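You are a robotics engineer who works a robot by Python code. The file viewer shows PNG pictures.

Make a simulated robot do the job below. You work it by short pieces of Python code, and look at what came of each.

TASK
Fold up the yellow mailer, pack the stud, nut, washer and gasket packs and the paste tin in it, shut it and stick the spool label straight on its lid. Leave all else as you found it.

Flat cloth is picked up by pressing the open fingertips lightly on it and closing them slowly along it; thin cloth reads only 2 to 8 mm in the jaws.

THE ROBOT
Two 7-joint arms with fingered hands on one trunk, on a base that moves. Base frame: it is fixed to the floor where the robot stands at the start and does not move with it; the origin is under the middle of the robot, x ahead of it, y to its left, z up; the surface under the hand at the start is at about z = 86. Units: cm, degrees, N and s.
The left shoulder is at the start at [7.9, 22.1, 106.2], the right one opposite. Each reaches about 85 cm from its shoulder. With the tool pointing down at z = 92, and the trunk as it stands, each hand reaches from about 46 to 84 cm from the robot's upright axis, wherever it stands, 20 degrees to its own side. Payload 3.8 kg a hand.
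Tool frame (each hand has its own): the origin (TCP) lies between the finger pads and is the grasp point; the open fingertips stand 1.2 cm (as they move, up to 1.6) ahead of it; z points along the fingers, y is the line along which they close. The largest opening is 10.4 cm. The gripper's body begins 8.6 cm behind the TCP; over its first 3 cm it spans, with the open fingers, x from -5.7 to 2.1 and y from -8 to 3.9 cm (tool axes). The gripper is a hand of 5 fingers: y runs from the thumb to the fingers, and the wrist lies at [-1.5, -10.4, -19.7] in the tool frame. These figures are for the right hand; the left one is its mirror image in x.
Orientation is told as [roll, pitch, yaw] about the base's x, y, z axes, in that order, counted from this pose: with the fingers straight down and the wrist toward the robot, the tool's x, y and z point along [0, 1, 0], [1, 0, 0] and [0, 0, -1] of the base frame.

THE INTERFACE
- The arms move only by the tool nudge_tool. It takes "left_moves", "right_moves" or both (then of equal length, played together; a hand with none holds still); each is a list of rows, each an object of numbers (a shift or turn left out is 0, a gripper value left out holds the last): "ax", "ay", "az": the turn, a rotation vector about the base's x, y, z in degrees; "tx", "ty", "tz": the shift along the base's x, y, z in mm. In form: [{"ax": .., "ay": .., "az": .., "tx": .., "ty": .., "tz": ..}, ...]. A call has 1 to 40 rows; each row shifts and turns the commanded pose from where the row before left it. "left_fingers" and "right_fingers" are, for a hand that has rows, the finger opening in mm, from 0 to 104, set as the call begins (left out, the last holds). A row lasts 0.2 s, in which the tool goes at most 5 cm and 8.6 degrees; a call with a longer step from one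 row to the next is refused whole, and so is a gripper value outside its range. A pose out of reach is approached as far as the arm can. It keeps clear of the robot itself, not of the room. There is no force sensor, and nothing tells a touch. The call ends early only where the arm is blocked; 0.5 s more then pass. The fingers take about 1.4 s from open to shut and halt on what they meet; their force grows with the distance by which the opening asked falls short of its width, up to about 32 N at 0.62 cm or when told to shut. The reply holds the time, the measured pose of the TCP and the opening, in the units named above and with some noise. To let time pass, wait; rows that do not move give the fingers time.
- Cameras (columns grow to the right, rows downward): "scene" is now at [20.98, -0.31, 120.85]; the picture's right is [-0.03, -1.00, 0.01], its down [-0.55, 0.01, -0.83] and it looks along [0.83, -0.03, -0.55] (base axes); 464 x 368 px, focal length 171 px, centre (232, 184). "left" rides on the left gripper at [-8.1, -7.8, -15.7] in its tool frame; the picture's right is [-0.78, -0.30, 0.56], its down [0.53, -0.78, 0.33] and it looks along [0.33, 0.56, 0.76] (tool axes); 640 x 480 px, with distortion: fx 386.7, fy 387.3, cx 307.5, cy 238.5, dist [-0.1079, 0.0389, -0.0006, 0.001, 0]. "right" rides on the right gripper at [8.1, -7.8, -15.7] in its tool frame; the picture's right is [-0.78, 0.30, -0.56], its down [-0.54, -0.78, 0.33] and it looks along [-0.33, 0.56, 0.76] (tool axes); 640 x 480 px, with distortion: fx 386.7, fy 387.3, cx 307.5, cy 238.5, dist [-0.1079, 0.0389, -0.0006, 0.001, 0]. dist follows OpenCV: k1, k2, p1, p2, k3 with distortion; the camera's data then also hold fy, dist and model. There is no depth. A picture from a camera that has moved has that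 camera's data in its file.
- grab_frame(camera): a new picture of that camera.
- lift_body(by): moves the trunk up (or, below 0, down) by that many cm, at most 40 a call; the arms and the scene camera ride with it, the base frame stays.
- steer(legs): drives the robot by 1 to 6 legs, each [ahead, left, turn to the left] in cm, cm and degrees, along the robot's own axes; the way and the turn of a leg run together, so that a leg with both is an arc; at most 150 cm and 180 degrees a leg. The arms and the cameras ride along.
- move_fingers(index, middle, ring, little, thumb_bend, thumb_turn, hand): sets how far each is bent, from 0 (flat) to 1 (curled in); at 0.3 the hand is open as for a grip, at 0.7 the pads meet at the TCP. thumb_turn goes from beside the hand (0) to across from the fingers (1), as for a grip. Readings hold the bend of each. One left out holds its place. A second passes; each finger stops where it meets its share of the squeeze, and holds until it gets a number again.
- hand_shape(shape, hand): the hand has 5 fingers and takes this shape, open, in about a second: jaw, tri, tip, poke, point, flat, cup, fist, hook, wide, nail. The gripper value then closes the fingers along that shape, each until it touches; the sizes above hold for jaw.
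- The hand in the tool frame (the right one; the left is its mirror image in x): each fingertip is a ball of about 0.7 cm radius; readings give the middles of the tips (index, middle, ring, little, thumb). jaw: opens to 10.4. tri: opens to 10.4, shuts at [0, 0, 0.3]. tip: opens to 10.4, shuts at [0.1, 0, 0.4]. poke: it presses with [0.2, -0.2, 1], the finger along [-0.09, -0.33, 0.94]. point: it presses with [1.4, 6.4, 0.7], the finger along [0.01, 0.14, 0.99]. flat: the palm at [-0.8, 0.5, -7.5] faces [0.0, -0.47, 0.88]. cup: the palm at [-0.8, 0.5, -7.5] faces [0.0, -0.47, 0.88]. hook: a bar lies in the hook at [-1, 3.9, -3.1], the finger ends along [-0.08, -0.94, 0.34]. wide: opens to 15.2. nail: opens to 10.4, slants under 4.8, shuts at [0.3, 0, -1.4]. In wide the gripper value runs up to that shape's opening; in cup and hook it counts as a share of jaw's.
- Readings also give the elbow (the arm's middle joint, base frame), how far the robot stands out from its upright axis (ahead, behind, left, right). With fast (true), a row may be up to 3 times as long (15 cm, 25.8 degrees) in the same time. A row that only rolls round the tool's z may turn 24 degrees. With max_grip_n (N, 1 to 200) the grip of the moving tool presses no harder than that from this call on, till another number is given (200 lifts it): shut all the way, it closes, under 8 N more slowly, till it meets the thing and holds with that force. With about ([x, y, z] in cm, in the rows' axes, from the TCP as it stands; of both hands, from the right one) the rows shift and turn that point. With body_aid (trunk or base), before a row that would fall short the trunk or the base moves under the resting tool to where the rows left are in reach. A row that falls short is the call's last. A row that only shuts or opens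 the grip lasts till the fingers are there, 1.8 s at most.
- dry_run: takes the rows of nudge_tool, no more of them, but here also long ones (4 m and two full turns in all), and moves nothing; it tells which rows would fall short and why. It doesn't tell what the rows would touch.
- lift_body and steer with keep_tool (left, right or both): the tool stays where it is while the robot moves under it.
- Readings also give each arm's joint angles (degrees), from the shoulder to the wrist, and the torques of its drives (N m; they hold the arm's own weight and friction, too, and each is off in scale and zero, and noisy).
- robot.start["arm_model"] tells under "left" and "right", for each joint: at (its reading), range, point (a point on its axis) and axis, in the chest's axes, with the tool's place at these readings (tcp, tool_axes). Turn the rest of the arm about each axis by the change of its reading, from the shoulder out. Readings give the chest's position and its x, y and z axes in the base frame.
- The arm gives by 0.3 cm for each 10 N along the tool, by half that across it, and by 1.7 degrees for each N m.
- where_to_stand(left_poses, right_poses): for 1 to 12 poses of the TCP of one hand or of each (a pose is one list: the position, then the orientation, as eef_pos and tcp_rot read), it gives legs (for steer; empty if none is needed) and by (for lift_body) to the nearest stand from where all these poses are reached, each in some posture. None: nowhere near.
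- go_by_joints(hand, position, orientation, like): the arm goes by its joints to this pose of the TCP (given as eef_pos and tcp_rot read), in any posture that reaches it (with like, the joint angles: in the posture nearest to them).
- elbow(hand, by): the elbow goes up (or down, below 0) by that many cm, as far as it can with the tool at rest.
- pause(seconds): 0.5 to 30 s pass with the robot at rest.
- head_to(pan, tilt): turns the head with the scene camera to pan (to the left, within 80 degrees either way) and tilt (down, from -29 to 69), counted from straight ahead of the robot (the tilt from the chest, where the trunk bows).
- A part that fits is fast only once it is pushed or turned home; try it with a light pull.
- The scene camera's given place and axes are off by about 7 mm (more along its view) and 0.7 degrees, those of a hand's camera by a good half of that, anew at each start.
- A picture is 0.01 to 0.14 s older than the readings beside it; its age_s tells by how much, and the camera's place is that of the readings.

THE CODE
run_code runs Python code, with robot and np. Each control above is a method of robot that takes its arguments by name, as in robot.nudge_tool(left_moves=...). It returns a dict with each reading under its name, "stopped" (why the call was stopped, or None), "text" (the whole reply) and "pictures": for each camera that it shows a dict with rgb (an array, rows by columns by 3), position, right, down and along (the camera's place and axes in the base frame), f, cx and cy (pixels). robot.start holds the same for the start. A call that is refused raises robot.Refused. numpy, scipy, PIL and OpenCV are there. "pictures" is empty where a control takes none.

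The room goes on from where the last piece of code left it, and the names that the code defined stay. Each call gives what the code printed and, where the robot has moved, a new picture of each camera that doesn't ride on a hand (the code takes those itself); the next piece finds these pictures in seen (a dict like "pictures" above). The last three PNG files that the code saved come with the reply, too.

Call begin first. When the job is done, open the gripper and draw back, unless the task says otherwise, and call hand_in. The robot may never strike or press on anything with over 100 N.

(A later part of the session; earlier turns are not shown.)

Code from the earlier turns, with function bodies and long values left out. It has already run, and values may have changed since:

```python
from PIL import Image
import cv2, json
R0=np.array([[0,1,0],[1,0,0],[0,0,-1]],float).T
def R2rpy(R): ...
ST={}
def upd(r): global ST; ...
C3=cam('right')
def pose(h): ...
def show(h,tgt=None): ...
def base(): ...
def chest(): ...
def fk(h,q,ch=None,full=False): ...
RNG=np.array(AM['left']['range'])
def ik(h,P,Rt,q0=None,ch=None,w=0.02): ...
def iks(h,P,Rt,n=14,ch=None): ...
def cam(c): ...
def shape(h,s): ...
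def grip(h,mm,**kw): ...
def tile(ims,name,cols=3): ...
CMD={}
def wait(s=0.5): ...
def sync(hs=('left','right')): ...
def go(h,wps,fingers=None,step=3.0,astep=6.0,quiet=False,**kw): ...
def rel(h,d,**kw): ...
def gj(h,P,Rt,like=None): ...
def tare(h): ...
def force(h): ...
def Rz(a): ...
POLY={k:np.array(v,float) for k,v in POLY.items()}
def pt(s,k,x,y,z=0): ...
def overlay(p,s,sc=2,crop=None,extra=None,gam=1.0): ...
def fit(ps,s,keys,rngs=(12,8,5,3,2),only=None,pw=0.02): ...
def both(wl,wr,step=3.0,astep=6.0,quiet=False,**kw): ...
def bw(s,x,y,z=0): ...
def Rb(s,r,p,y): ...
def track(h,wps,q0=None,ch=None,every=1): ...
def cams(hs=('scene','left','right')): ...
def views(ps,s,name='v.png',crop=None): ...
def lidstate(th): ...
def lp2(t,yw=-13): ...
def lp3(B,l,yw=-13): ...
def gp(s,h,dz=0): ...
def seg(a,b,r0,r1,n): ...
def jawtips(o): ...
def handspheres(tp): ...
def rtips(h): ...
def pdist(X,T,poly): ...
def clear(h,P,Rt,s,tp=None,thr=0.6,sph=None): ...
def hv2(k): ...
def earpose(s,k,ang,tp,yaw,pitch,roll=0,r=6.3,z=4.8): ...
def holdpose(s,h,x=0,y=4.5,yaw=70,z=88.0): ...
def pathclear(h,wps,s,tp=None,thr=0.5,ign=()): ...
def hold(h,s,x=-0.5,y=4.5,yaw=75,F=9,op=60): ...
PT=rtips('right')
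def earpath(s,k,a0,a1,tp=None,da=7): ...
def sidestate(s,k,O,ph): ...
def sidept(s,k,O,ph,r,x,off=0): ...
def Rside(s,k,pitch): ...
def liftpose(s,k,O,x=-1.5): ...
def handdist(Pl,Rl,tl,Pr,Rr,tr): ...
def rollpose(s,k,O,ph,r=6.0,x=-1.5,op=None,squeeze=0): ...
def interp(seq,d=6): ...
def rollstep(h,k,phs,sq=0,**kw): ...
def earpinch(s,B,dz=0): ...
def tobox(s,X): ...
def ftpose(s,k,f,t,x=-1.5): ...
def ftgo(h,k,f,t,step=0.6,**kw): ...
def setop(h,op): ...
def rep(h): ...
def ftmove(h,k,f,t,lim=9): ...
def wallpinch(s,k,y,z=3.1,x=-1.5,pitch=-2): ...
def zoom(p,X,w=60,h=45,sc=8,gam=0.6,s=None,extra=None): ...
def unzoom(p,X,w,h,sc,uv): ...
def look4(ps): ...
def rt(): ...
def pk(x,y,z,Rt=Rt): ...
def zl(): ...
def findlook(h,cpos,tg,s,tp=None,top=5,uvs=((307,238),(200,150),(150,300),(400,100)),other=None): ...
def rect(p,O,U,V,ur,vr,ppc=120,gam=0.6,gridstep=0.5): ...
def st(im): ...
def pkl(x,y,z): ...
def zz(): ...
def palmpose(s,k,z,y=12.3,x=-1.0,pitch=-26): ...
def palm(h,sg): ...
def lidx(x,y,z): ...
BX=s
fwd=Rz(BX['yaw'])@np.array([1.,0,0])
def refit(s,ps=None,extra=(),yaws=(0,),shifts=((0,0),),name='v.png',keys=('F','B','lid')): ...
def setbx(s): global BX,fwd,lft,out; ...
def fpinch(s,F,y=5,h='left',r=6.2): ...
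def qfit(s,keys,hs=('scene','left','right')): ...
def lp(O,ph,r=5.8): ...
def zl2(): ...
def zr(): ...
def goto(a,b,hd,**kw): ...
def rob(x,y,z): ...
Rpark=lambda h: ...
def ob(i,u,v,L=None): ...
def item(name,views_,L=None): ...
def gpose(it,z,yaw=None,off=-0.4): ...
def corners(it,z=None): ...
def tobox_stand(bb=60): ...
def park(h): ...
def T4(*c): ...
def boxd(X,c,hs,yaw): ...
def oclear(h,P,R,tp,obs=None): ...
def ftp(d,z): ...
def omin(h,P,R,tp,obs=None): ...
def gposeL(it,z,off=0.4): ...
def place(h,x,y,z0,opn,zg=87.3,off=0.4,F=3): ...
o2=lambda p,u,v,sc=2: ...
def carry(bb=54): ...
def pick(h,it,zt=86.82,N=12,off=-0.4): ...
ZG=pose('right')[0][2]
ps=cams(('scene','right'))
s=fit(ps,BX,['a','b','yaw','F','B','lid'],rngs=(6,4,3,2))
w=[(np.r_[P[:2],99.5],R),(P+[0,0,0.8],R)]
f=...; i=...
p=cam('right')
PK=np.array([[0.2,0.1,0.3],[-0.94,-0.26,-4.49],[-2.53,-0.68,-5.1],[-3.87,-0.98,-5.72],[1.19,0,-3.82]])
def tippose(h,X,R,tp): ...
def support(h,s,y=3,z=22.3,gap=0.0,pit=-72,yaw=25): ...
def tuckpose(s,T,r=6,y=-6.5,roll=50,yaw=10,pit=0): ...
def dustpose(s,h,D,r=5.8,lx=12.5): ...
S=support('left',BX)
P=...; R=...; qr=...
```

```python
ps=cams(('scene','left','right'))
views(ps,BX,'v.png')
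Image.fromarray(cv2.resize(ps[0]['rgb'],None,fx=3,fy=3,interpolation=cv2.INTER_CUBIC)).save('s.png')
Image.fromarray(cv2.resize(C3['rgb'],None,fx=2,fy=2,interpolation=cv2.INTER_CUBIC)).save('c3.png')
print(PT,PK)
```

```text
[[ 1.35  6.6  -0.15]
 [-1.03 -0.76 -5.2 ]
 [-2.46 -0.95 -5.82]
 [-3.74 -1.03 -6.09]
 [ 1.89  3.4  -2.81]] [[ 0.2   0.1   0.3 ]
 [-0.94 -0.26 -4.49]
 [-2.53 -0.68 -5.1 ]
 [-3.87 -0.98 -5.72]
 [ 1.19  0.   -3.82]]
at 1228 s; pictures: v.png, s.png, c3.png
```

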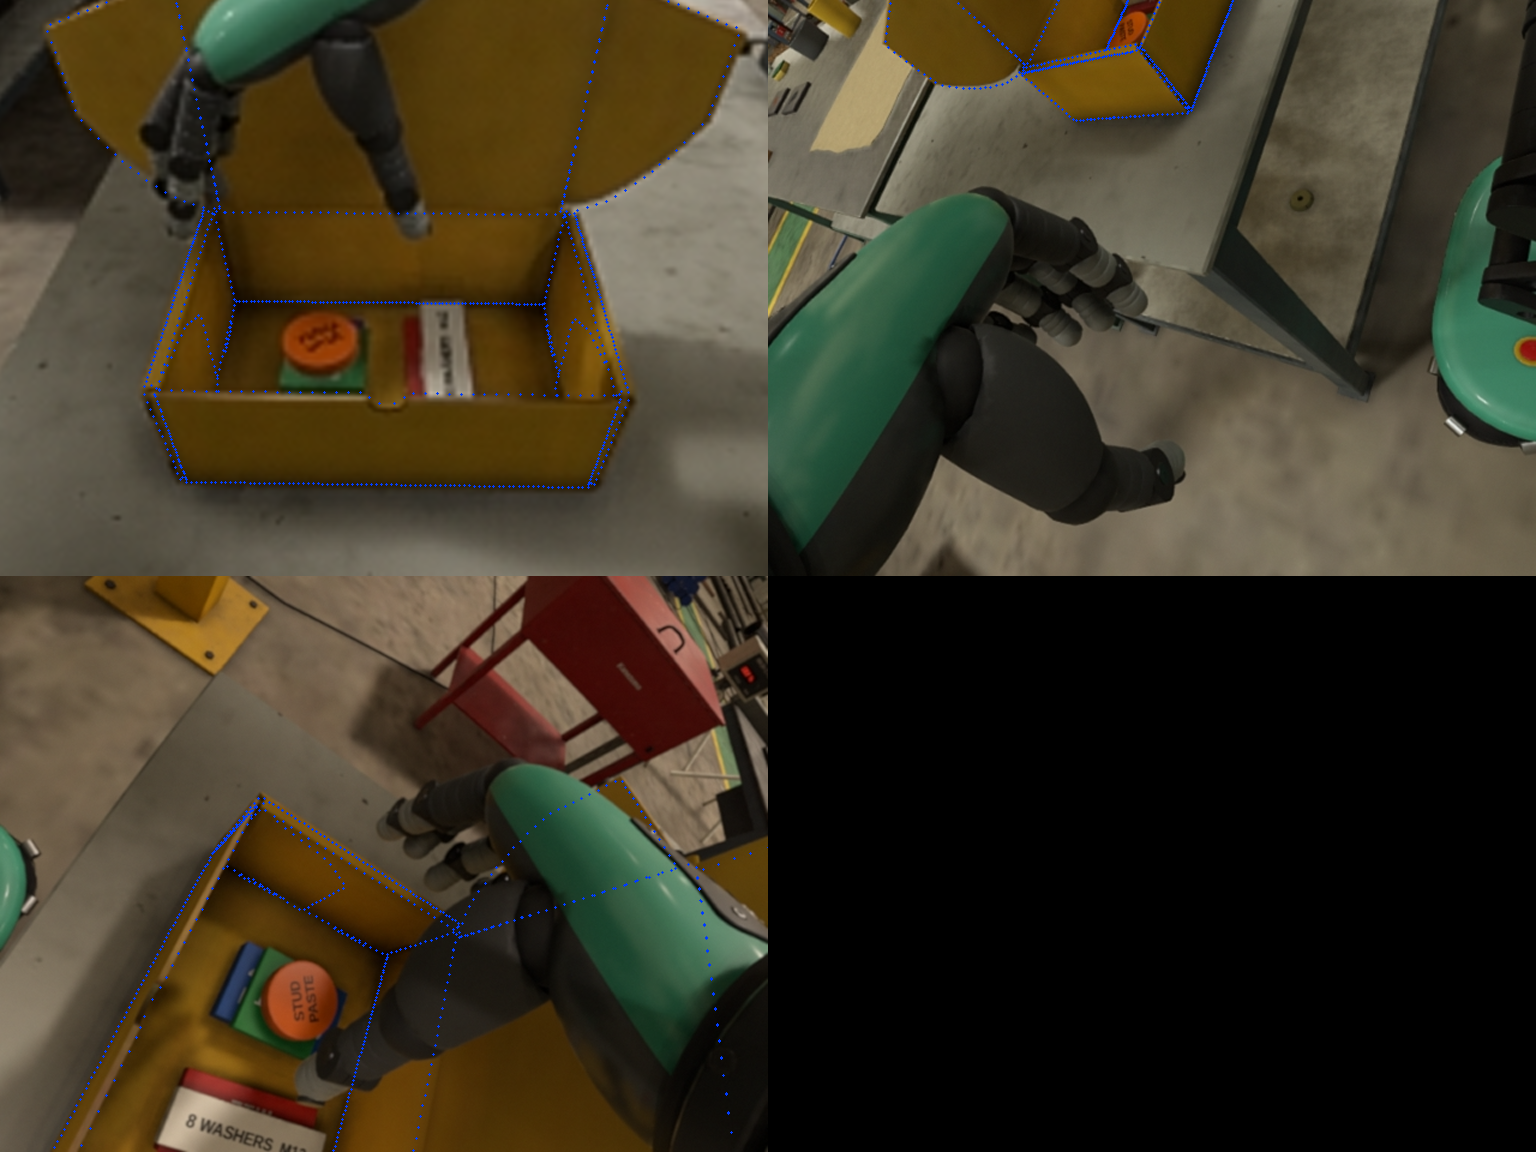

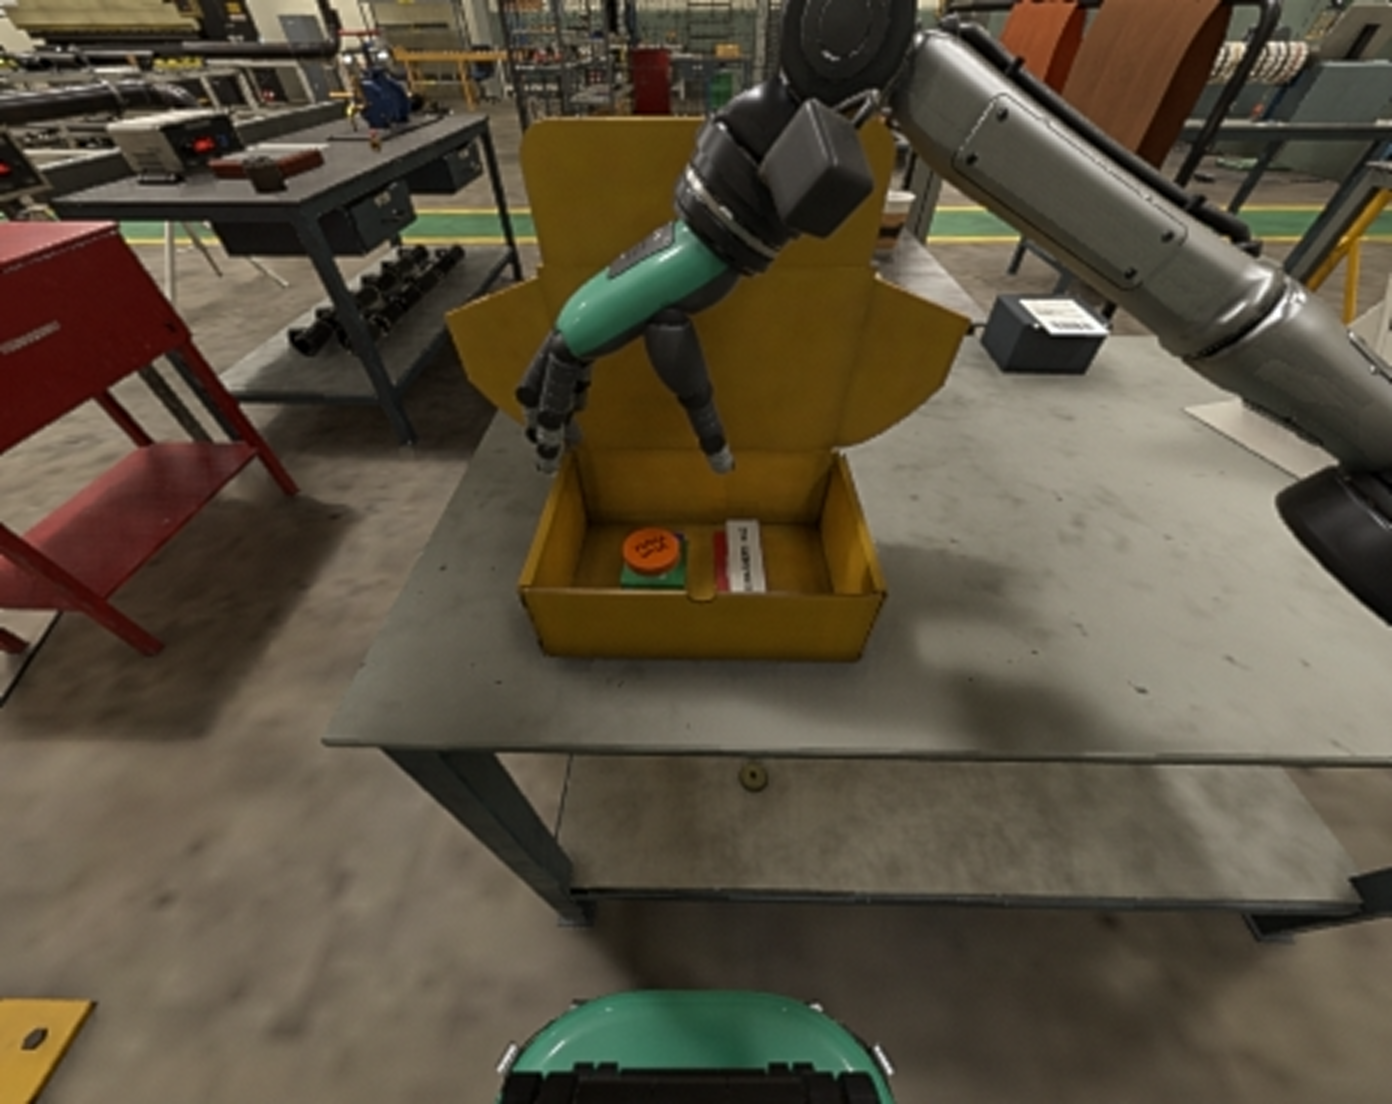

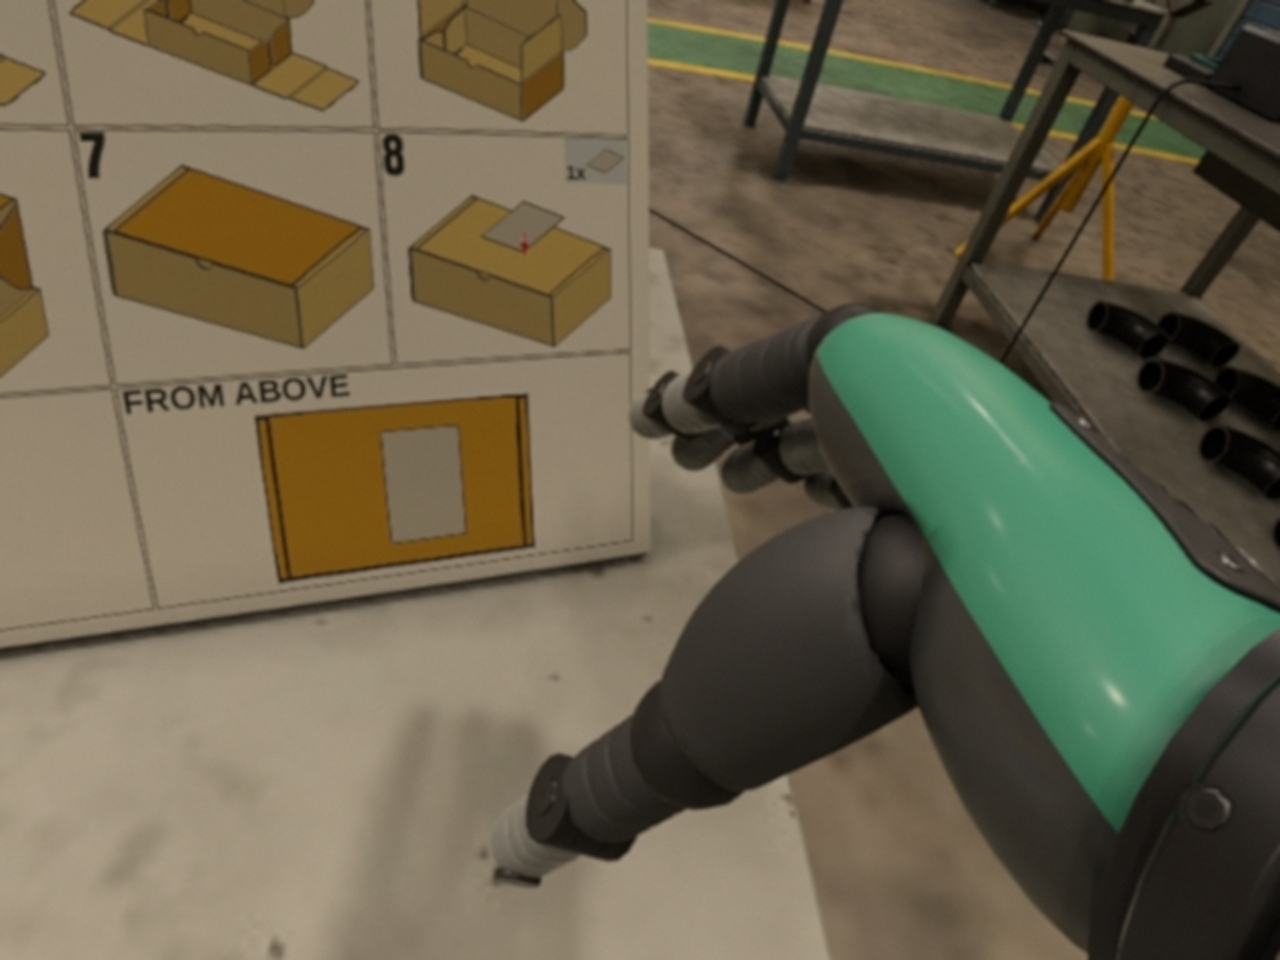

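```python
s=dict(BX)
for z,pit in((22.3,-72),(21.8,-72),(21.5,-80),(22,-85),(21.5,-90)):
    P,Rt=support('left',s,z=z,pit=pit)
    q,e=ik('left',P,Rt,[17,24,-25,129,-22,-17,45])
    print(z,pit,P.round(1),q.round(),round(e,2),'|',clear('left',P,Rt,{**s,'T':102},PT,thr=0.8))
q=np.array(ST['right_joint angles'])
for y,roll,yaw,pit in((-6.5,50,10,0),(-8.5,50,10,0),(-8.5,40,10,0),(-9,50,20,0),(-9,45,0,0)):
    print('--',y,roll,yaw,pit)
    for T in(-10,20,50,80,102):
        P,Rt=tuckpose(s,T,y=y,roll=roll,yaw=yaw,pit=pit)
        q,e=ik('right',P,Rt,q)
        print(T,P.round(1),q.round(),round(e,2),'|',clear('right',P,Rt,{**s,'T':max(T,3.5)},PK,thr=0.7))
```

```text
22.3 -72 [ 51.1  62.8 102.1] [ 19.  28. -28. 129. -31. -19.  56.] 0.0 | lid:tip0 0.1 | T:f0 -0.4,f1 -0.0,f2 0.4
21.8 -72 [ 51.1  62.8 101.6] [ 18.  27. -27. 128. -32. -18.  57.] 0.0 | lid:tip0 0.1 | T:f0 0.0,f1 0.4
21.5 -80 [ 51.9  62.4 101.1] [ 11.  12. -20. 122. -29.  -0.  41.] 0.0 | F:wrist -1.7 | FL:wrist -1.6 | lid:tip0 0.1 | L:wrist -2.1 | Lr:wrist -1.9 | Li:wrist -1.5
22 -85 [ 52.4  62.2 101.5] [ 13.  11. -21. 118.  16.   7.  -4.] 0.0 | F:wrist -2.8 | FL:wrist -2.8 | lid:tip0 0.1 | T:f0 0.8 | L:wrist -3.3 | Lr:wrist -3.2 | Li:wrist -2.6 | table:wrist -0.3
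21.5 -90 [ 52.9  61.9 101. ] [ 16.  16. -26. 112.  33.  19. -18.] 0.0 | floor:wrist 0.4 | F:wrist -2.5,cam -0.1 | FL:wrist -3.3,palm 0.3 | lid:tip0 0.1 | L:wrist -3.5,palm -0.4 | Lr:wrist -2.8,palm -0.4 | Li:wrist -3.1,palm -0.4 | table:wrist -3.0
-- -6.5 50 10 0
-10 [ 54.9  50.9 116.5] [ 93.  46. -49.  92.  96. -67.  52.] 0.0 | T:th 0.1
20 [ 51.7  50.9 116.7] [ 92.  51. -49.  99.  97. -66.  56.] 0.0 | T:tip0 -0.0,th 0.4,f0 0.7
50 [ 49.   50.9 115.2] [ 89.  55. -47. 107.  97. -64.  60.] 0.0 | T:tip0 -0.0
80 [ 47.3  50.9 112.5] [ 83.  59. -45. 114.  96. -61.  61.] 0.0 | T:tip0 -0.0,f2 0.4,f0 0.6
102 [ 47.1  50.9 110.2] [ 78.  60. -44. 116.  94. -59.  60.] 0.0 | T:f2 -0.6,tip0 -0.0,f1 0.3,f0 0.4
-- -8.5 50 10 0
-10 [ 54.9  48.9 116.5] [ 92.  48. -48.  91.  98. -68.  50.] 0.0 | T:th 0.3
20 [ 51.7  48.9 116.7] [ 91.  53. -47.  99.  99. -67.  54.] 0.0 | T:tip0 -0.0,th 0.6,f0 0.7
50 [ 49.   48.9 115.2] [ 87.  57. -45. 107.  99. -65.  57.] 0.0 | T:tip0 -0.0
80 [ 47.3  48.9 112.5] [ 80.  61. -42. 113.  98. -62.  58.] 0.0 | T:tip0 -0.0,f0 0.6
102 [ 47.   48.9 110.2] [ 75.  62. -40. 115.  96. -60.  57.] 0.0 | T:tip0 -0.0,f1 0.3,f0 0.4,f2 0.7
-- -8.5 40 10 0
-10 [ 54.9  48.9 116.6] [102.  47. -57.  90.  96. -72.  49.] 0.0 | T:th 0.2
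20 [ 51.7  48.9 116.7] [102.  52. -57.  97.  97. -71.  53.] 0.0 | T:tip0 -0.0,th 0.7,f0 0.7
50 [ 49.   48.9 115.3] [100.  57. -56. 106.  98. -69.  56.] 0.0 | T:tip0 -0.0
80 [ 47.3  48.9 112.6] [ 95.  61. -55. 112.  96. -67.  58.] 0.0 | T:tip0 -0.0,f0 0.7
102 [ 47.   48.9 110.3] [ 91.  62. -54. 115.  95. -64.  58.] 0.0 | T:tip0 -0.0,f0 0.4
-- -9 50 20 0
-10 [ 54.9  48.4 116.5] [ 92.  43. -46.  82. 105. -74.  36.] 0.0 | 
20 [ 51.8  48.4 116.7] [ 90.  48. -44.  90. 106. -73.  40.] 0.0 | T:tip0 -0.0
50 [ 49.   48.4 115.2] [ 85.  52. -41.  99. 106. -71.  43.] 0.0 | T:tip0 -0.0
80 [ 47.4  48.4 112.5] [ 78.  55. -38. 105. 105. -69.  44.] 0.0 | T:tip0 -0.0,f0 0.6
102 [ 47.1  48.4 110.2] [ 72.  56. -35. 108. 104. -67.  43.] 0.0 | T:tip0 -0.0,f1 0.2,f0 0.3,f2 0.5
-- -9 45 0 0
-10 [ 54.8  48.4 116.6] [ 99.  52. -55.  98.  89. -67.  63.] 0.0 | T:th 0.2
20 [ 51.7  48.4 116.7] [100.  56. -56. 105.  91. -67.  67.] 0.0 | T:tip0 -0.0,f0 0.6
50 [ 48.9  48.4 115.2] [ 98.  61. -55. 113.  91. -65.  70.] 0.0 | T:tip0 -0.0
80 [ 47.2  48.4 112.6] [ 93.  65. -54. 119.  89. -62.  72.] 0.0 | T:tip0 -0.0,f0 0.6
102 [ 47.   48.4 110.3] [ 89.  67. -53. 121.  87. -60.  73.] 0.0 | T:tip0 -0.0,f0 0.4
at 1228 s; pictures: none, as the robot has not moved
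```

```python
sync(('left','right'))
s=dict(BX)
w=[(np.array([38,55,108.]),Rz(60)@R0),(np.array([38,38,113.]),Rb(s,40,0,15))]
print(pathclear('right',w,s))
track('right',w)
go('right',w)
grip('right',100,max_grip_n=30); grip('left',54,max_grip_n=30)
shape('right','poke'); shape('left','point'); wait(1.5)
print(rtips('right').round(1)); print(rtips('left').round(1))
```

```text
True
[ 38.  55. 108.] [ 0.  0. 60.] [110  49 -68 120 100 -76  16] e 0.00 elb [ 25.  16. 115.]
[ 38.  38. 113.] [40.  0. 15.] [ 90  90 -48 121 124 -66  36] e 0.00 elb [  6.   7. 112.]
right [ 38.18  37.92 113.08] [40.1 -0.1 15.4] err [ 0.18 -0.08  0.08] open 10.36 q [ 82  89 -41 121 124 -66  35]
[[ 0.4 -0.   0.3]
 [-0.9 -0.4 -4.7]
 [-2.5 -0.7 -5.5]
 [-3.8 -0.8 -6.2]
 [ 0.6 -0.2 -4.1]]
[[ 1.3  6.2 -0. ]
 [-0.9 -0.7 -5.7]
 [-2.5 -1.  -6.4]
 [-3.7 -1.  -6.7]
 [ 1.8  3.  -2.7]]
at 1238 s; pictures: scene
```

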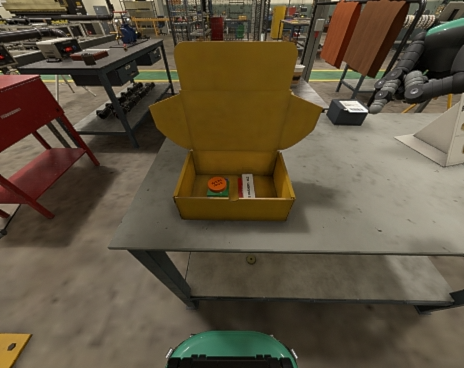

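```python
PT=rtips('left').copy();PK=rtips('right').copy()
goto(-8,58.2,0.7)
print(base())
s2,ps=qfit(BX,['F','B','lid','T','DL','DR'])
views(ps,s2)
P,Rt=support('left',s2,z=21.3,pit=-70)
print(ik('left',P,Rt,[17,24,-25,129,-22,-17,45]))
Pp=np.array([36,98,108.]);Rp=Rb(s2,0,-70,0)
print(ik('left',Pp,Rp,[17,24,-25,129,-22,-17,45]))
show('left');show('right')
```

```text
base (array([-8.3, 58. ]), 0.6999999999999993)
(array([-8.3, 58. ]), 0.6999999999999993)
fit {'a': 45.23, 'b': 57.82, 'yaw': -0.19, 'F': 90.08, 'B': 87.41, 'lid': 5.41, 'T': -0.68, 'DL': 0.78, 'DR': 0.71} n 998 med 0.45
(array([ 27.96167903,  27.381745  , -29.46267879, 118.87160091,
       -25.17178338, -17.9423931 ,  55.19813592]), np.float64(0.00044552815649836596))
(array([-27.58309285,  31.63395071,  49.42039911, 142.24337955,
        56.28936386, -11.20852794,   0.59498845]), np.float64(0.0062480728090590415))
left [ 16.21  94.71 101.98] [ -0.1   0.1 -44.2]  open 9.59 q [102 135 -67 138 131 -78 -39]
right [ 33.32  38.05 113.04] [39.9 -0.1 15.5]  open 0.0 q [ 82  89 -41 121 123 -66  35]
at 1241 s; pictures: scene, v.png
```

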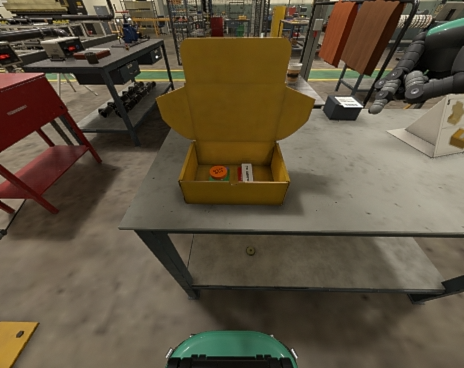

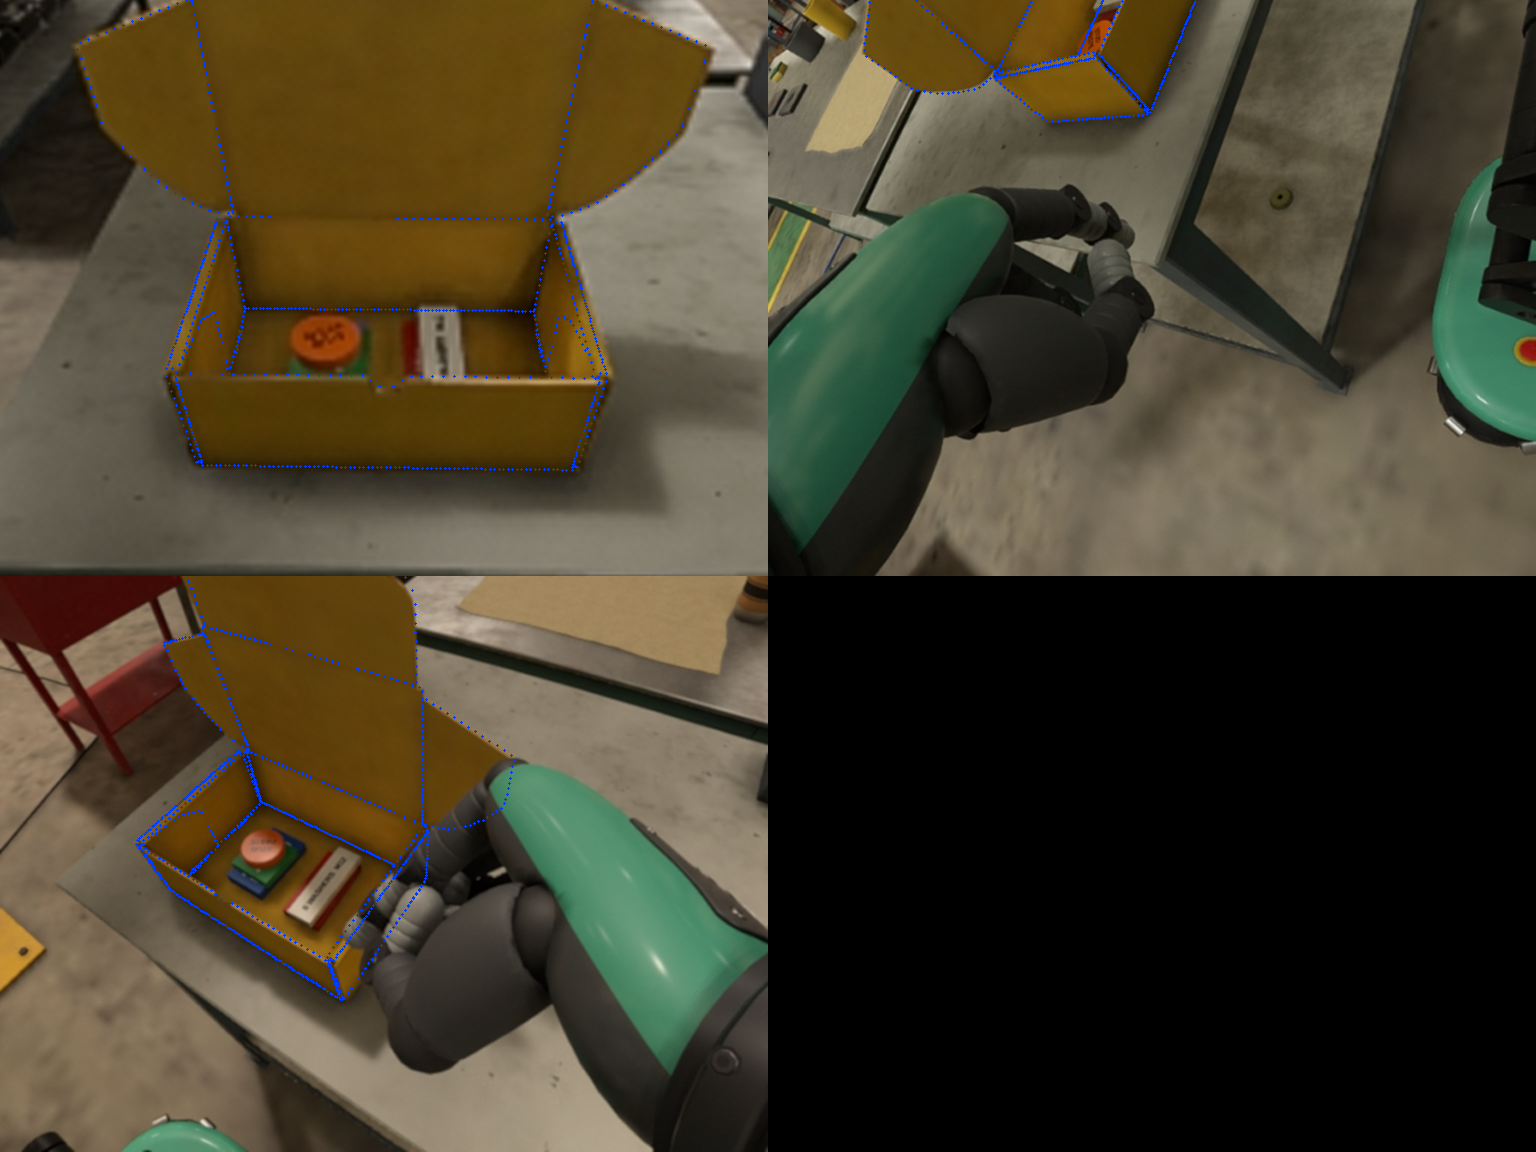

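```python
s2=fit(ps,{**s2,'B':90,'lid':2},['a','b','yaw','F','lid','T','DL','DR'],rngs=(5,3,2));setbx(s2)
print(RNG.T)
Pp=np.array([42,95,110.]);Rp=Rb(BX,0,-65,5)
q,e=ik('left',Pp,Rp,[25,35,-30,125,-25,-17,50]);print(q.round(),e)
q0=np.array(ST['left_joint angles'])
for t in np.linspace(0,1,9):
    p,r=fk('left',q0+(q-q0)*t,chest());print(round(t,2),p.round(1),R2rpy(r).round())
P,Rt=support('left',BX,z=21.3,pit=-70,gap=2)
track('left',[(Pp,Rp),(np.array([42,80,107.]),Rb(BX,0,-68,-15)),(np.array([44,66,103.]),Rt),(P,Rt)],q)
```

```text
fit {'a': 45.24, 'b': 57.82, 'yaw': -0.21, 'F': 89.92, 'lid': 1.59, 'T': 0.57, 'DL': -1.02, 'DR': -0.46} n 996 med 0.46
[[ -66.  -23. -147.    2. -164. -115. -172.]
 [ 170.  147.  147.  144.  164.  115.  172.]]
[ -4.  38.  32. 141.  19. -34.  29.] 0.003488074538962232
0.0 [ 16.2  94.7 101.9] [ -0.   0. -44.]
0.12 [ 21.9  95.  101.9] [ 12.  10. -44.]
0.25 [ 28.3  92.1 102.1] [ 22.  10. -47.]
0.38 [ 34.   86.7 102.8] [ 29.   3. -51.]
0.5 [ 38.1  80.9 104.5] [ 33. -11. -54.]
0.62 [ 40.9  77.5 107.5] [ 33. -27. -53.]
0.75 [ 42.8  78.7 110.5] [ 29. -45. -45.]
0.88 [ 43.7  85.  111.7] [ 17. -59. -26.]
1.0 [ 42.  95. 110.] [  0. -65.   5.]
[ 42.  95. 110.] [  0. -65.   5.] [  0  33  31 141  24 -36  20] e 0.00 elb [-5. 97. 87.]
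[ 42.  80. 107.] [  0. -68. -15.] [  3  19  13 143  40 -31  -8] e 0.40 elb [-3. 90. 83.]
[ 44.  66. 103.] [  0. -70. -25.] [ 10  23 -16 135   4 -19  20] e 0.00 elb [-0. 91. 83.]
[ 49.   62.9 101.5] [  0. -70. -25.] [ 22  24 -26 123 -17 -18  43] e 0.00 elb [ 5. 91. 85.]
at 1241 s; pictures: none, as the robot has not moved
```

```python
Pp=np.array([45,90,112.]);Rp=Rb(BX,0,-62,-10)
q,e=ik('left',Pp,Rp,[25,35,-20,125,-10,-25,40]);print(q.round(),e)
q0=np.array(ST['left_joint angles'])
for t in np.linspace(0,1,9):
    p,r=fk('left',q0+(q-q0)*t,chest());print(round(t,2),p.round(1),clear('left',p,r,BX,PT,thr=5))
gj('left',Pp,Rp,list(map(float,q)));show('left')
P,Rt=support('left',BX,z=21.3,pit=-70,gap=2)
w=[(np.array([44,78,108.]),Rt),(np.array([45,66,103.]),Rt),(P,Rt)]
print(pathclear('left',w,BX,thr=1.0));track('left',w)
```

```text
[  4.  50.  27. 134.  42. -31.  20.] 0.0021373301628408153
0.0 [ 16.2  94.7 101.9] 
0.12 [ 21.6  95.1 102.4] 
0.25 [ 27.6  92.8 103.1] 
0.38 [ 33.1  88.3 103.9] 
0.5 [ 37.5  83.2 105.3] 
0.62 [ 40.6  79.4 107.7] 
0.75 [ 43.   78.8 110.4] 
0.88 [ 44.7  82.4 112.3] 
1.0 [ 45.  90. 112.] 
left [ 45.05  90.03 112.  ] [  0.3 -61.9 -10.5] err [0.05 0.03 0.  ] open 9.59 q [ 27 126 -28 134 133  40 -20]
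left [ 45.05  90.01 112.  ] [  0.5 -62.  -10.6]  open 9.59 q [ 27 126 -28 134 133  40 -20]
True
[ 44.  78. 108.] [  0. -70. -25.] [ 23  92 -25 136 118  34 -37] e 0.00 elb [ -0. 110. 111.]
[ 45.  66. 103.] [  0. -70. -25.] [ 53  63 -62 133 131  41 -73] e 0.00 elb [  9. 105. 100.]
[ 49.   62.9 101.5] [  0. -70. -25.] [ 58  52 -66 123 130  40 -75] e 0.00 elb [ 13. 102.  98.]
at 1245 s; pictures: scene
```

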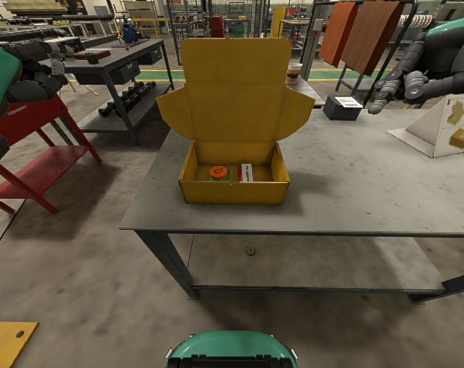

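```python
P,Rt=support('left',BX,z=21.3,pit=-70,gap=1.5)
go('left',[(np.array([44,78,108.]),Rt),(np.array([45,66,103.]),Rt),(P,Rt)])
TP=lambda T,dy=0: (lambda a:(a[0]+np.array([0,dy,0]),a[1]))(tuckpose(BX,T,y=-8.5,roll=42,yaw=15))
P1,R1=TP(-16,-7)
w=[(np.array([45,39,117.]),R1),(P1,R1),TP(-16)]
print(pathclear('right',w,BX,thr=0.5));track('right',w)
go('right',w[:2])
s2,ps=qfit(BX,['lid','T','DL','DR']);views(ps,s2)
```

```text
left [ 49.58  62.88 101.52] [ -0.8 -69.8 -24.7] err [ 0.12  0.   -0.03] open 9.59 q [-54 142  39 122 139  72 -37]
  row 21 [ 55.6  48.8 116.3] ['T:th 0.4']
False
[ 45.  39. 117.] [42.  0. 15.] [ 95  62 -48  93 110 -77  36] e 0.00 elb [ 14.  12. 111.]
[ 55.6  41.8 116.3] [42.  0. 15.] [101  42 -53  66 102 -78  25] e 0.00 elb [ 22.  19. 113.]
[ 55.6  48.8 116.3] [42.  0. 15.] [101  36 -54  69  98 -74  33] e 0.00 elb [ 24.  21. 113.]
right [ 55.75  41.44 116.22] [41.9  0.1 14.7] err [ 0.2  -0.4  -0.09] open 0.0 q [ 99  41 -49  65 100 -80  25]
fit {'a': 45.23, 'b': 57.63, 'yaw': -0.26, 'lid': 4.13, 'T': -3.58, 'DL': -2.68, 'DR': -2.42} n 709 med 0.32
at 1251 s; pictures: scene, v.png
```

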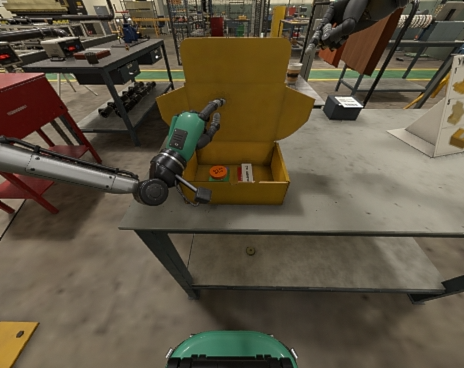

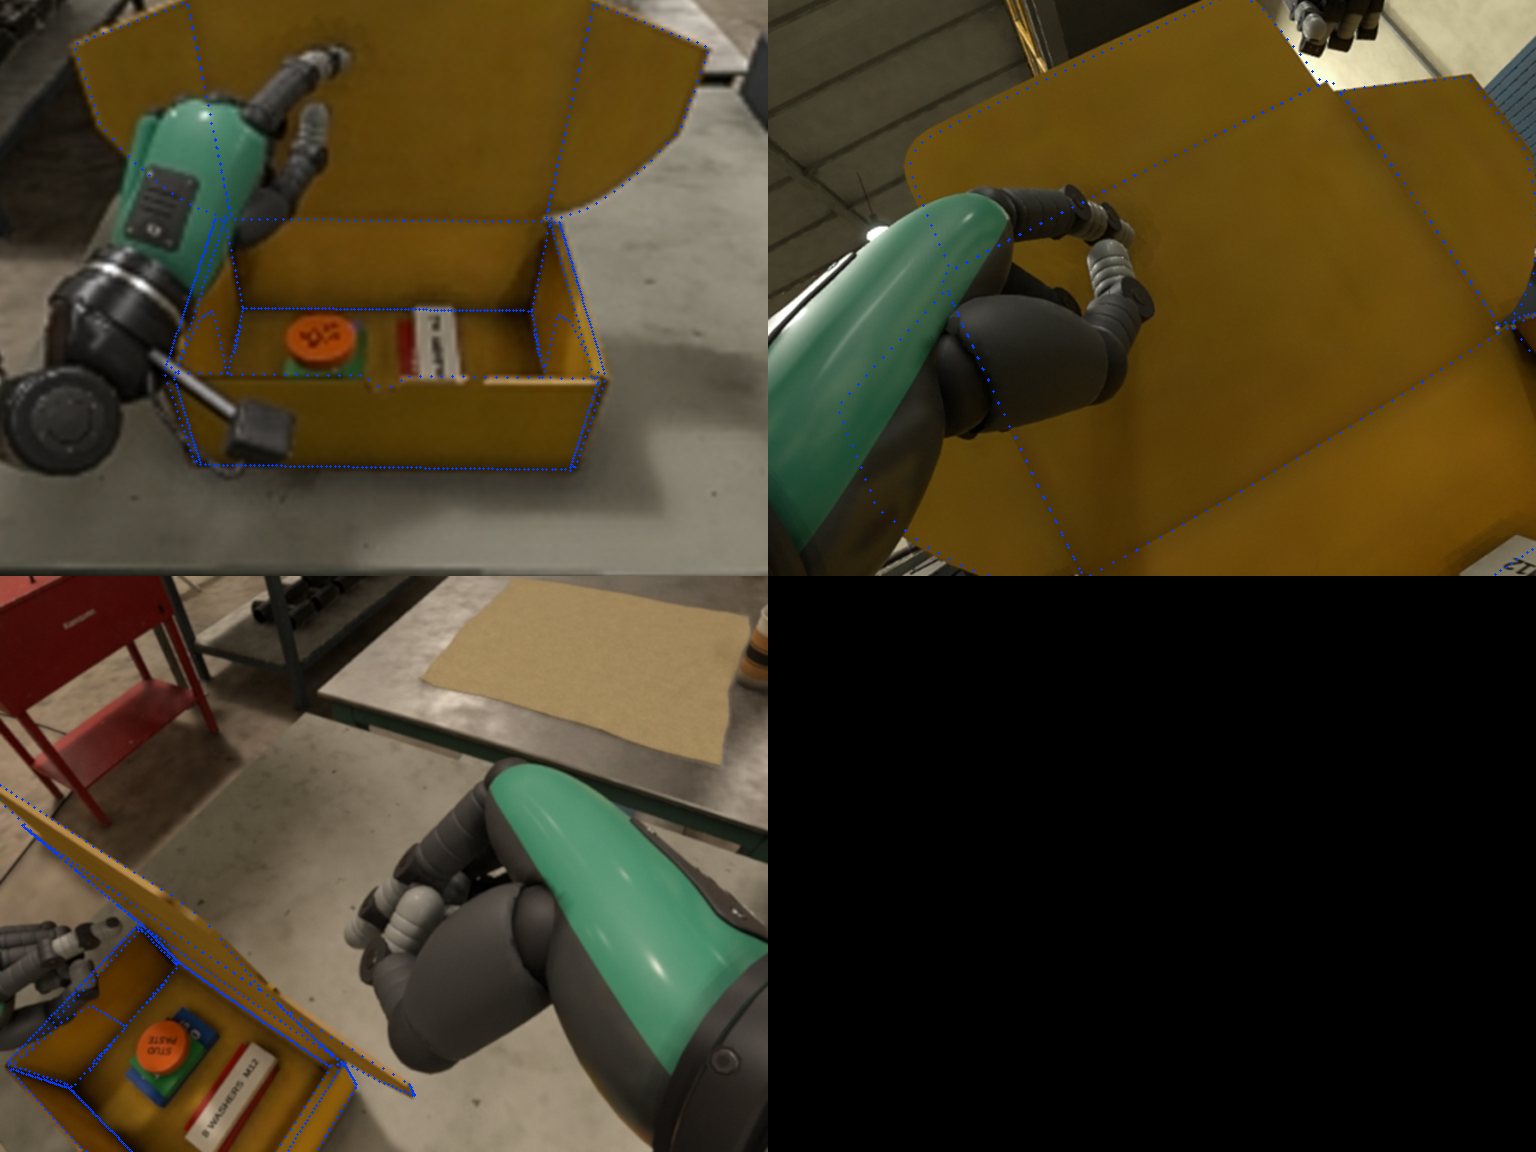

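```python
s3={**BX,'lid':2.8,'T':-2,'b':57.72,'DL':-1,'DR':-1};setbx(s3)
upd(robot.elbow(hand='left',by=-12));show('left')
both([support('left',BX,z=21.3,pit=-70,gap=0)],[TP(-20)],step=2)
tare('left');tare('right')
go('right',[TP(T) for T in range(-10,61,10)],step=1.0)
print(force('left').round(1),force('right').round(1))
s2,ps=qfit({**BX,'T':60},['lid','T']);views(ps,s2)
```

```text
left [ 49.59  62.81 101.39] [ -0.6 -69.8 -24.8]  open 9.59 q [-65 133  54 122 136  64 -47]
left [ 50.62  62.73 101.62] [ -0.7 -69.8 -24.7] err [-0.08 -0.06  0.05] open 9.59 q [-60 137  47 120 137  66 -42]
right [ 55.61  48.49 116.1 ] [42.   0.  14.8] err [ 0.12 -0.25 -0.08] open 0.0 q [100  36 -53  69  97 -74  33]
right [ 48.12  48.66 114.36] [42.   0.  14.7] err [ 0.15 -0.1   0.18] open 0.0 q [ 93  49 -50  94  98 -72  45]
[-4.7  1.5 -1. ] [ 0.5 -0.3  4.5]
fit {'a': 46.12, 'b': 57.49, 'yaw': -4.79, 'lid': 6.27, 'T': 48.53} n 243 med 0.63
at 1257 s; pictures: scene, v.png
```

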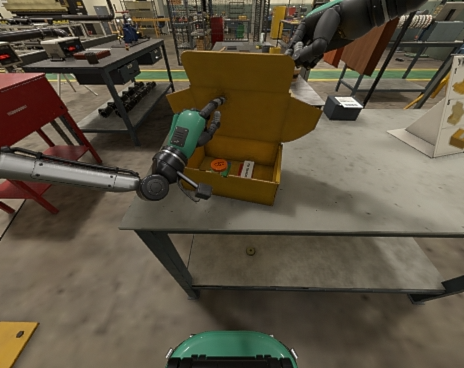

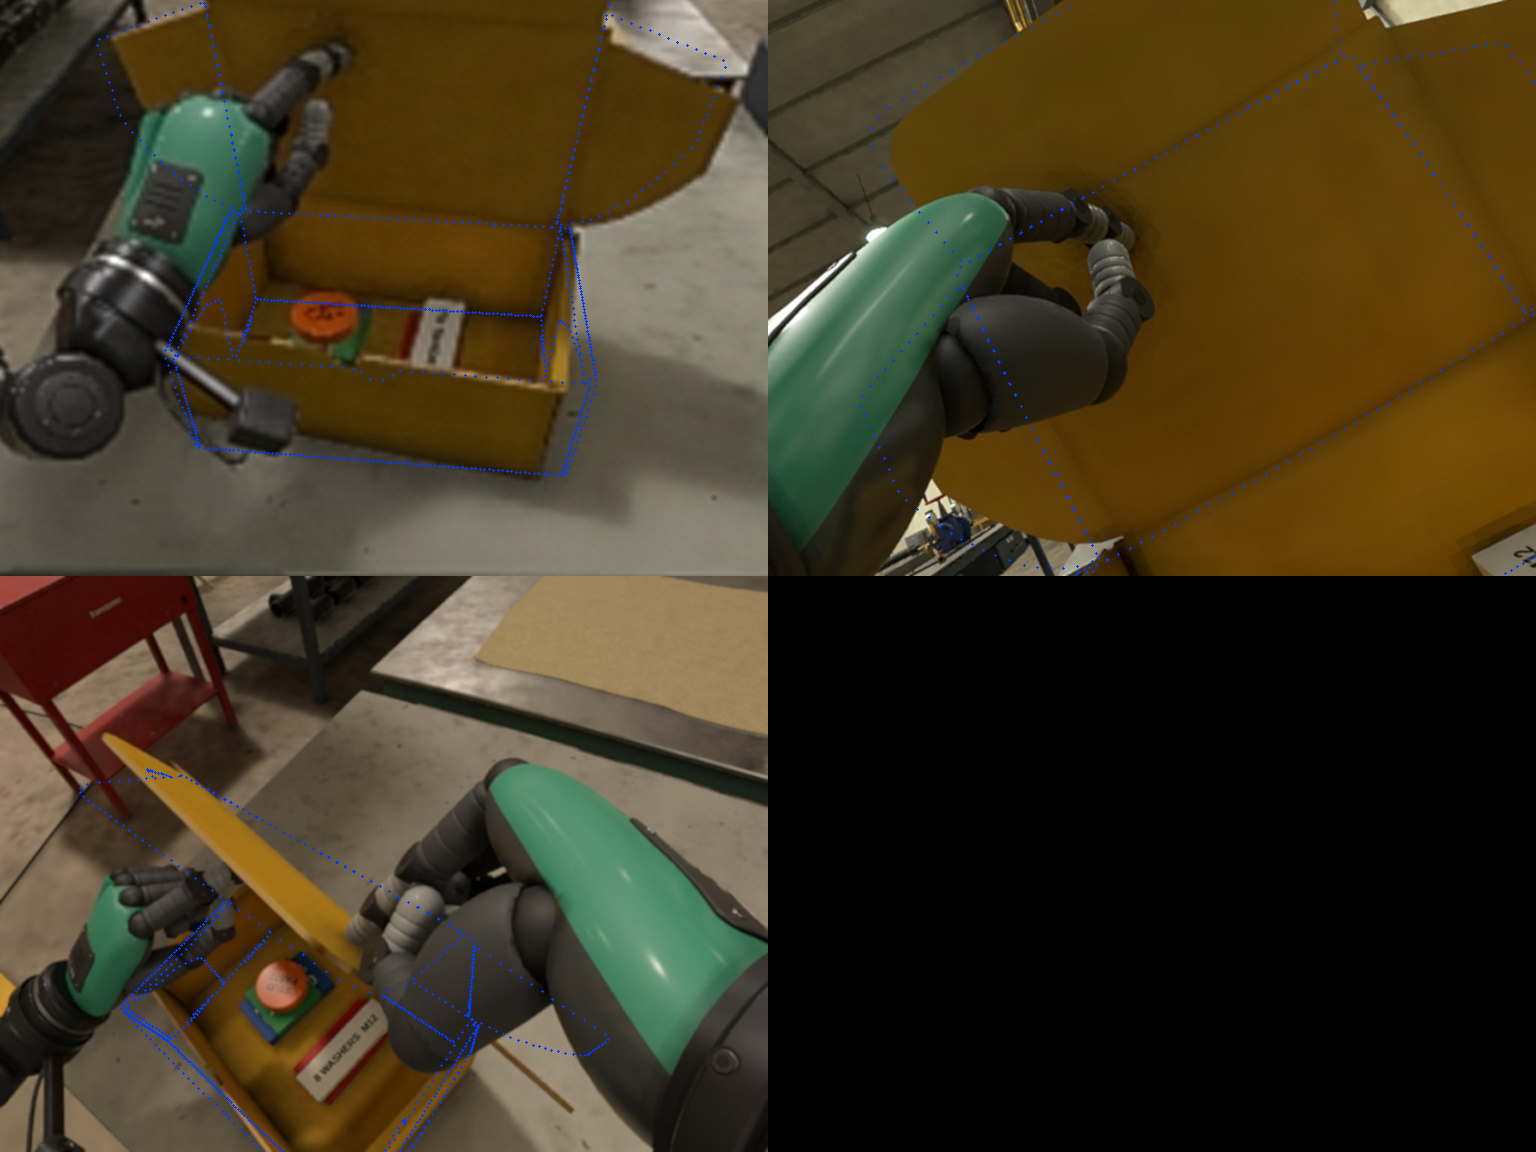

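```python
best=None
for lid,T in((8,35),(12,30),(10,45)):
    s2=fit(ps,{**BX,'a':47.2,'b':58.2,'yaw':-10,'lid':lid,'T':T},['a','b','yaw','lid','T'],rngs=(12,8,5,3,2))
views(ps,s2)
```

```text
fit {'a': 47.42, 'b': 57.94, 'yaw': -12.55, 'lid': 15.41, 'T': 13.38} n 636 med 0.51
fit {'a': 47.42, 'b': 57.91, 'yaw': -13.16, 'lid': 15.48, 'T': 14.08} n 637 med 0.51
fit {'a': 47.42, 'b': 57.93, 'yaw': -13.05, 'lid': 15.41, 'T': 14.27} n 624 med 0.5
at 1257 s; pictures: v.png
```

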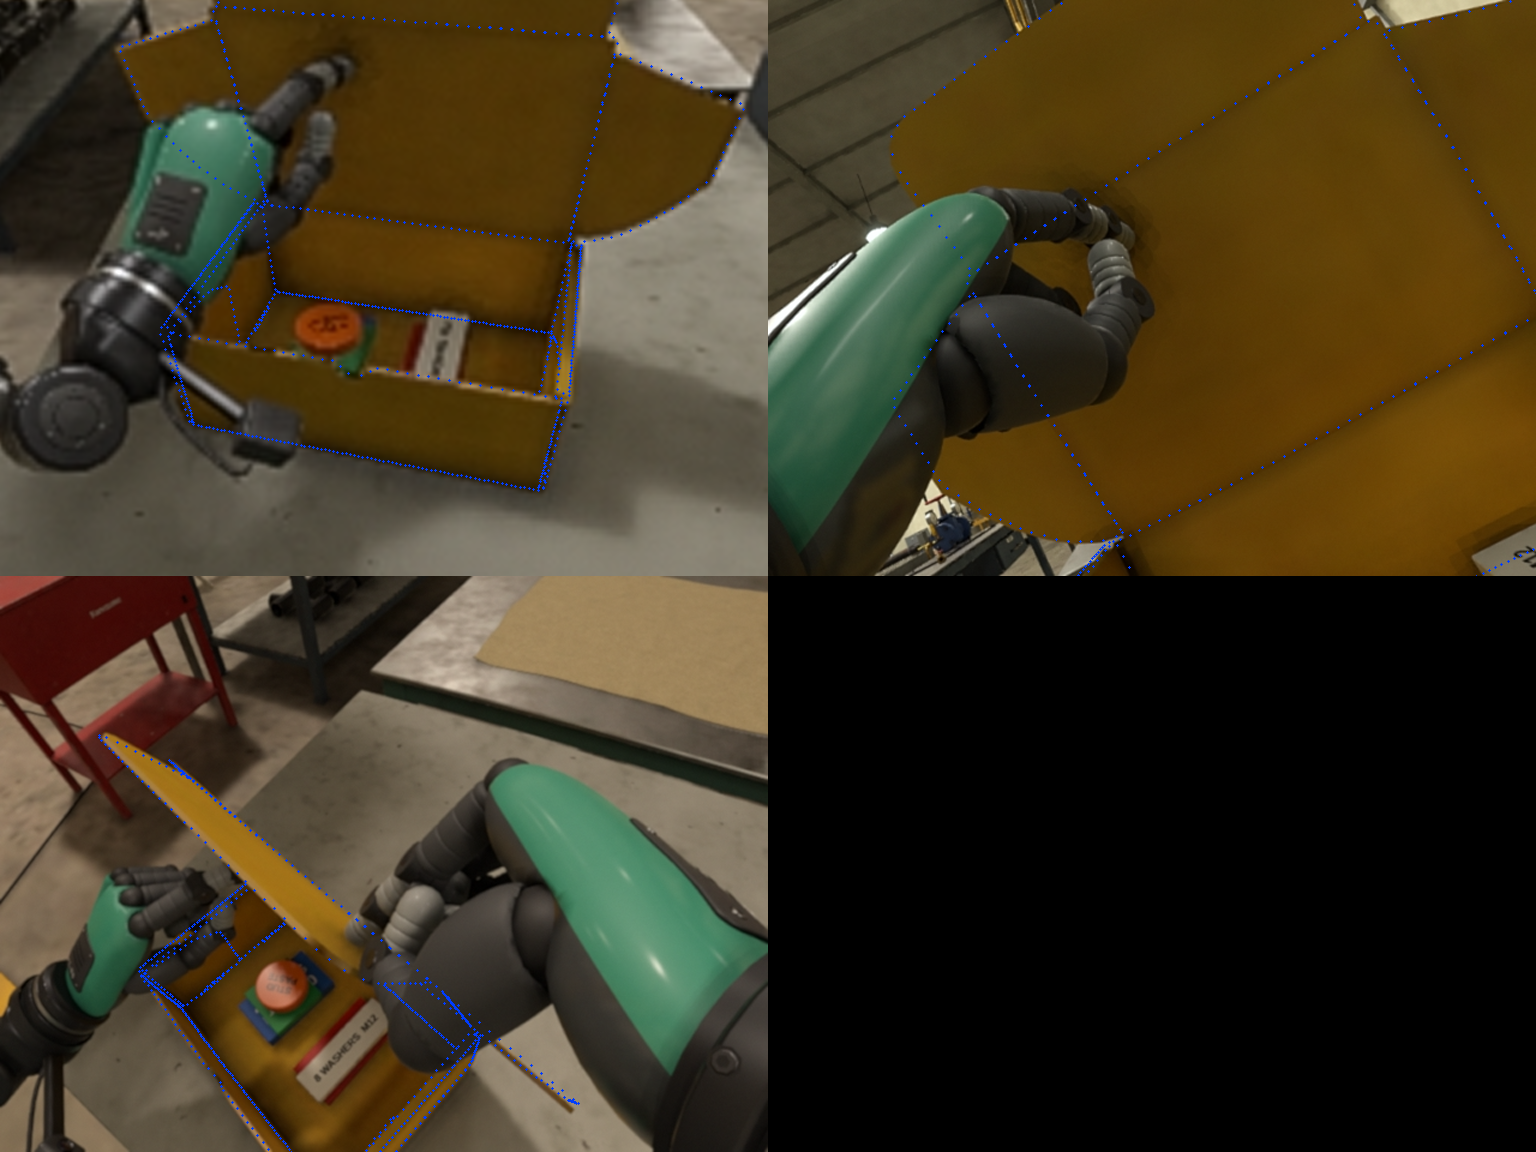

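```python
setbx(s2)
sr={**BX,'lid':3,'T':0}
TPs=lambda s,T,y=-7.5,r=6: tuckpose(s,T,r=r,y=y,roll=42,yaw=25)
Pb,Rb_=TPs(sr,-14)
print(Pb.round(1),CMD['right'][0].round(1))
w=[TPs({**BX,'lid':10},5,y=-8.5),(Pb,Rb_)]
track('right',w)
go('right',w,step=1.0)
rel('left',(-1.5,0,0))
s2,ps=qfit(sr,['lid','T']);views(ps,s2)
```

```text
[ 55.1  48.  116.4] [ 48.   48.8 114.2]
[ 50.3  48.1 116.5] [42.  0. 12.] [ 99  47 -55  88  99 -72  45] e 0.00 elb [ 20.  17. 112.]
[ 55.1  48.  116.4] [42.  0. 12.] [101  39 -55  74  97 -73  37] e 0.00 elb [ 23.  20. 112.]
right [ 55.03  48.05 116.51] [41.9  0.3 12.1] err [-0.06  0.02  0.08] open 0.0 q [ 99  38 -51  73  95 -75  37]
left [ 49.23  62.91 101.75] [ -0.9 -69.8 -24.6] err [0.04 0.12 0.18] open 0.02 q [-60 136  47 123 137  68 -43]
fit {'a': 48.11, 'b': 57.8, 'yaw': -13.36, 'lid': 7.07, 'T': 0.1} n 803 med 0.45
at 1260 s; pictures: scene, v.png
```

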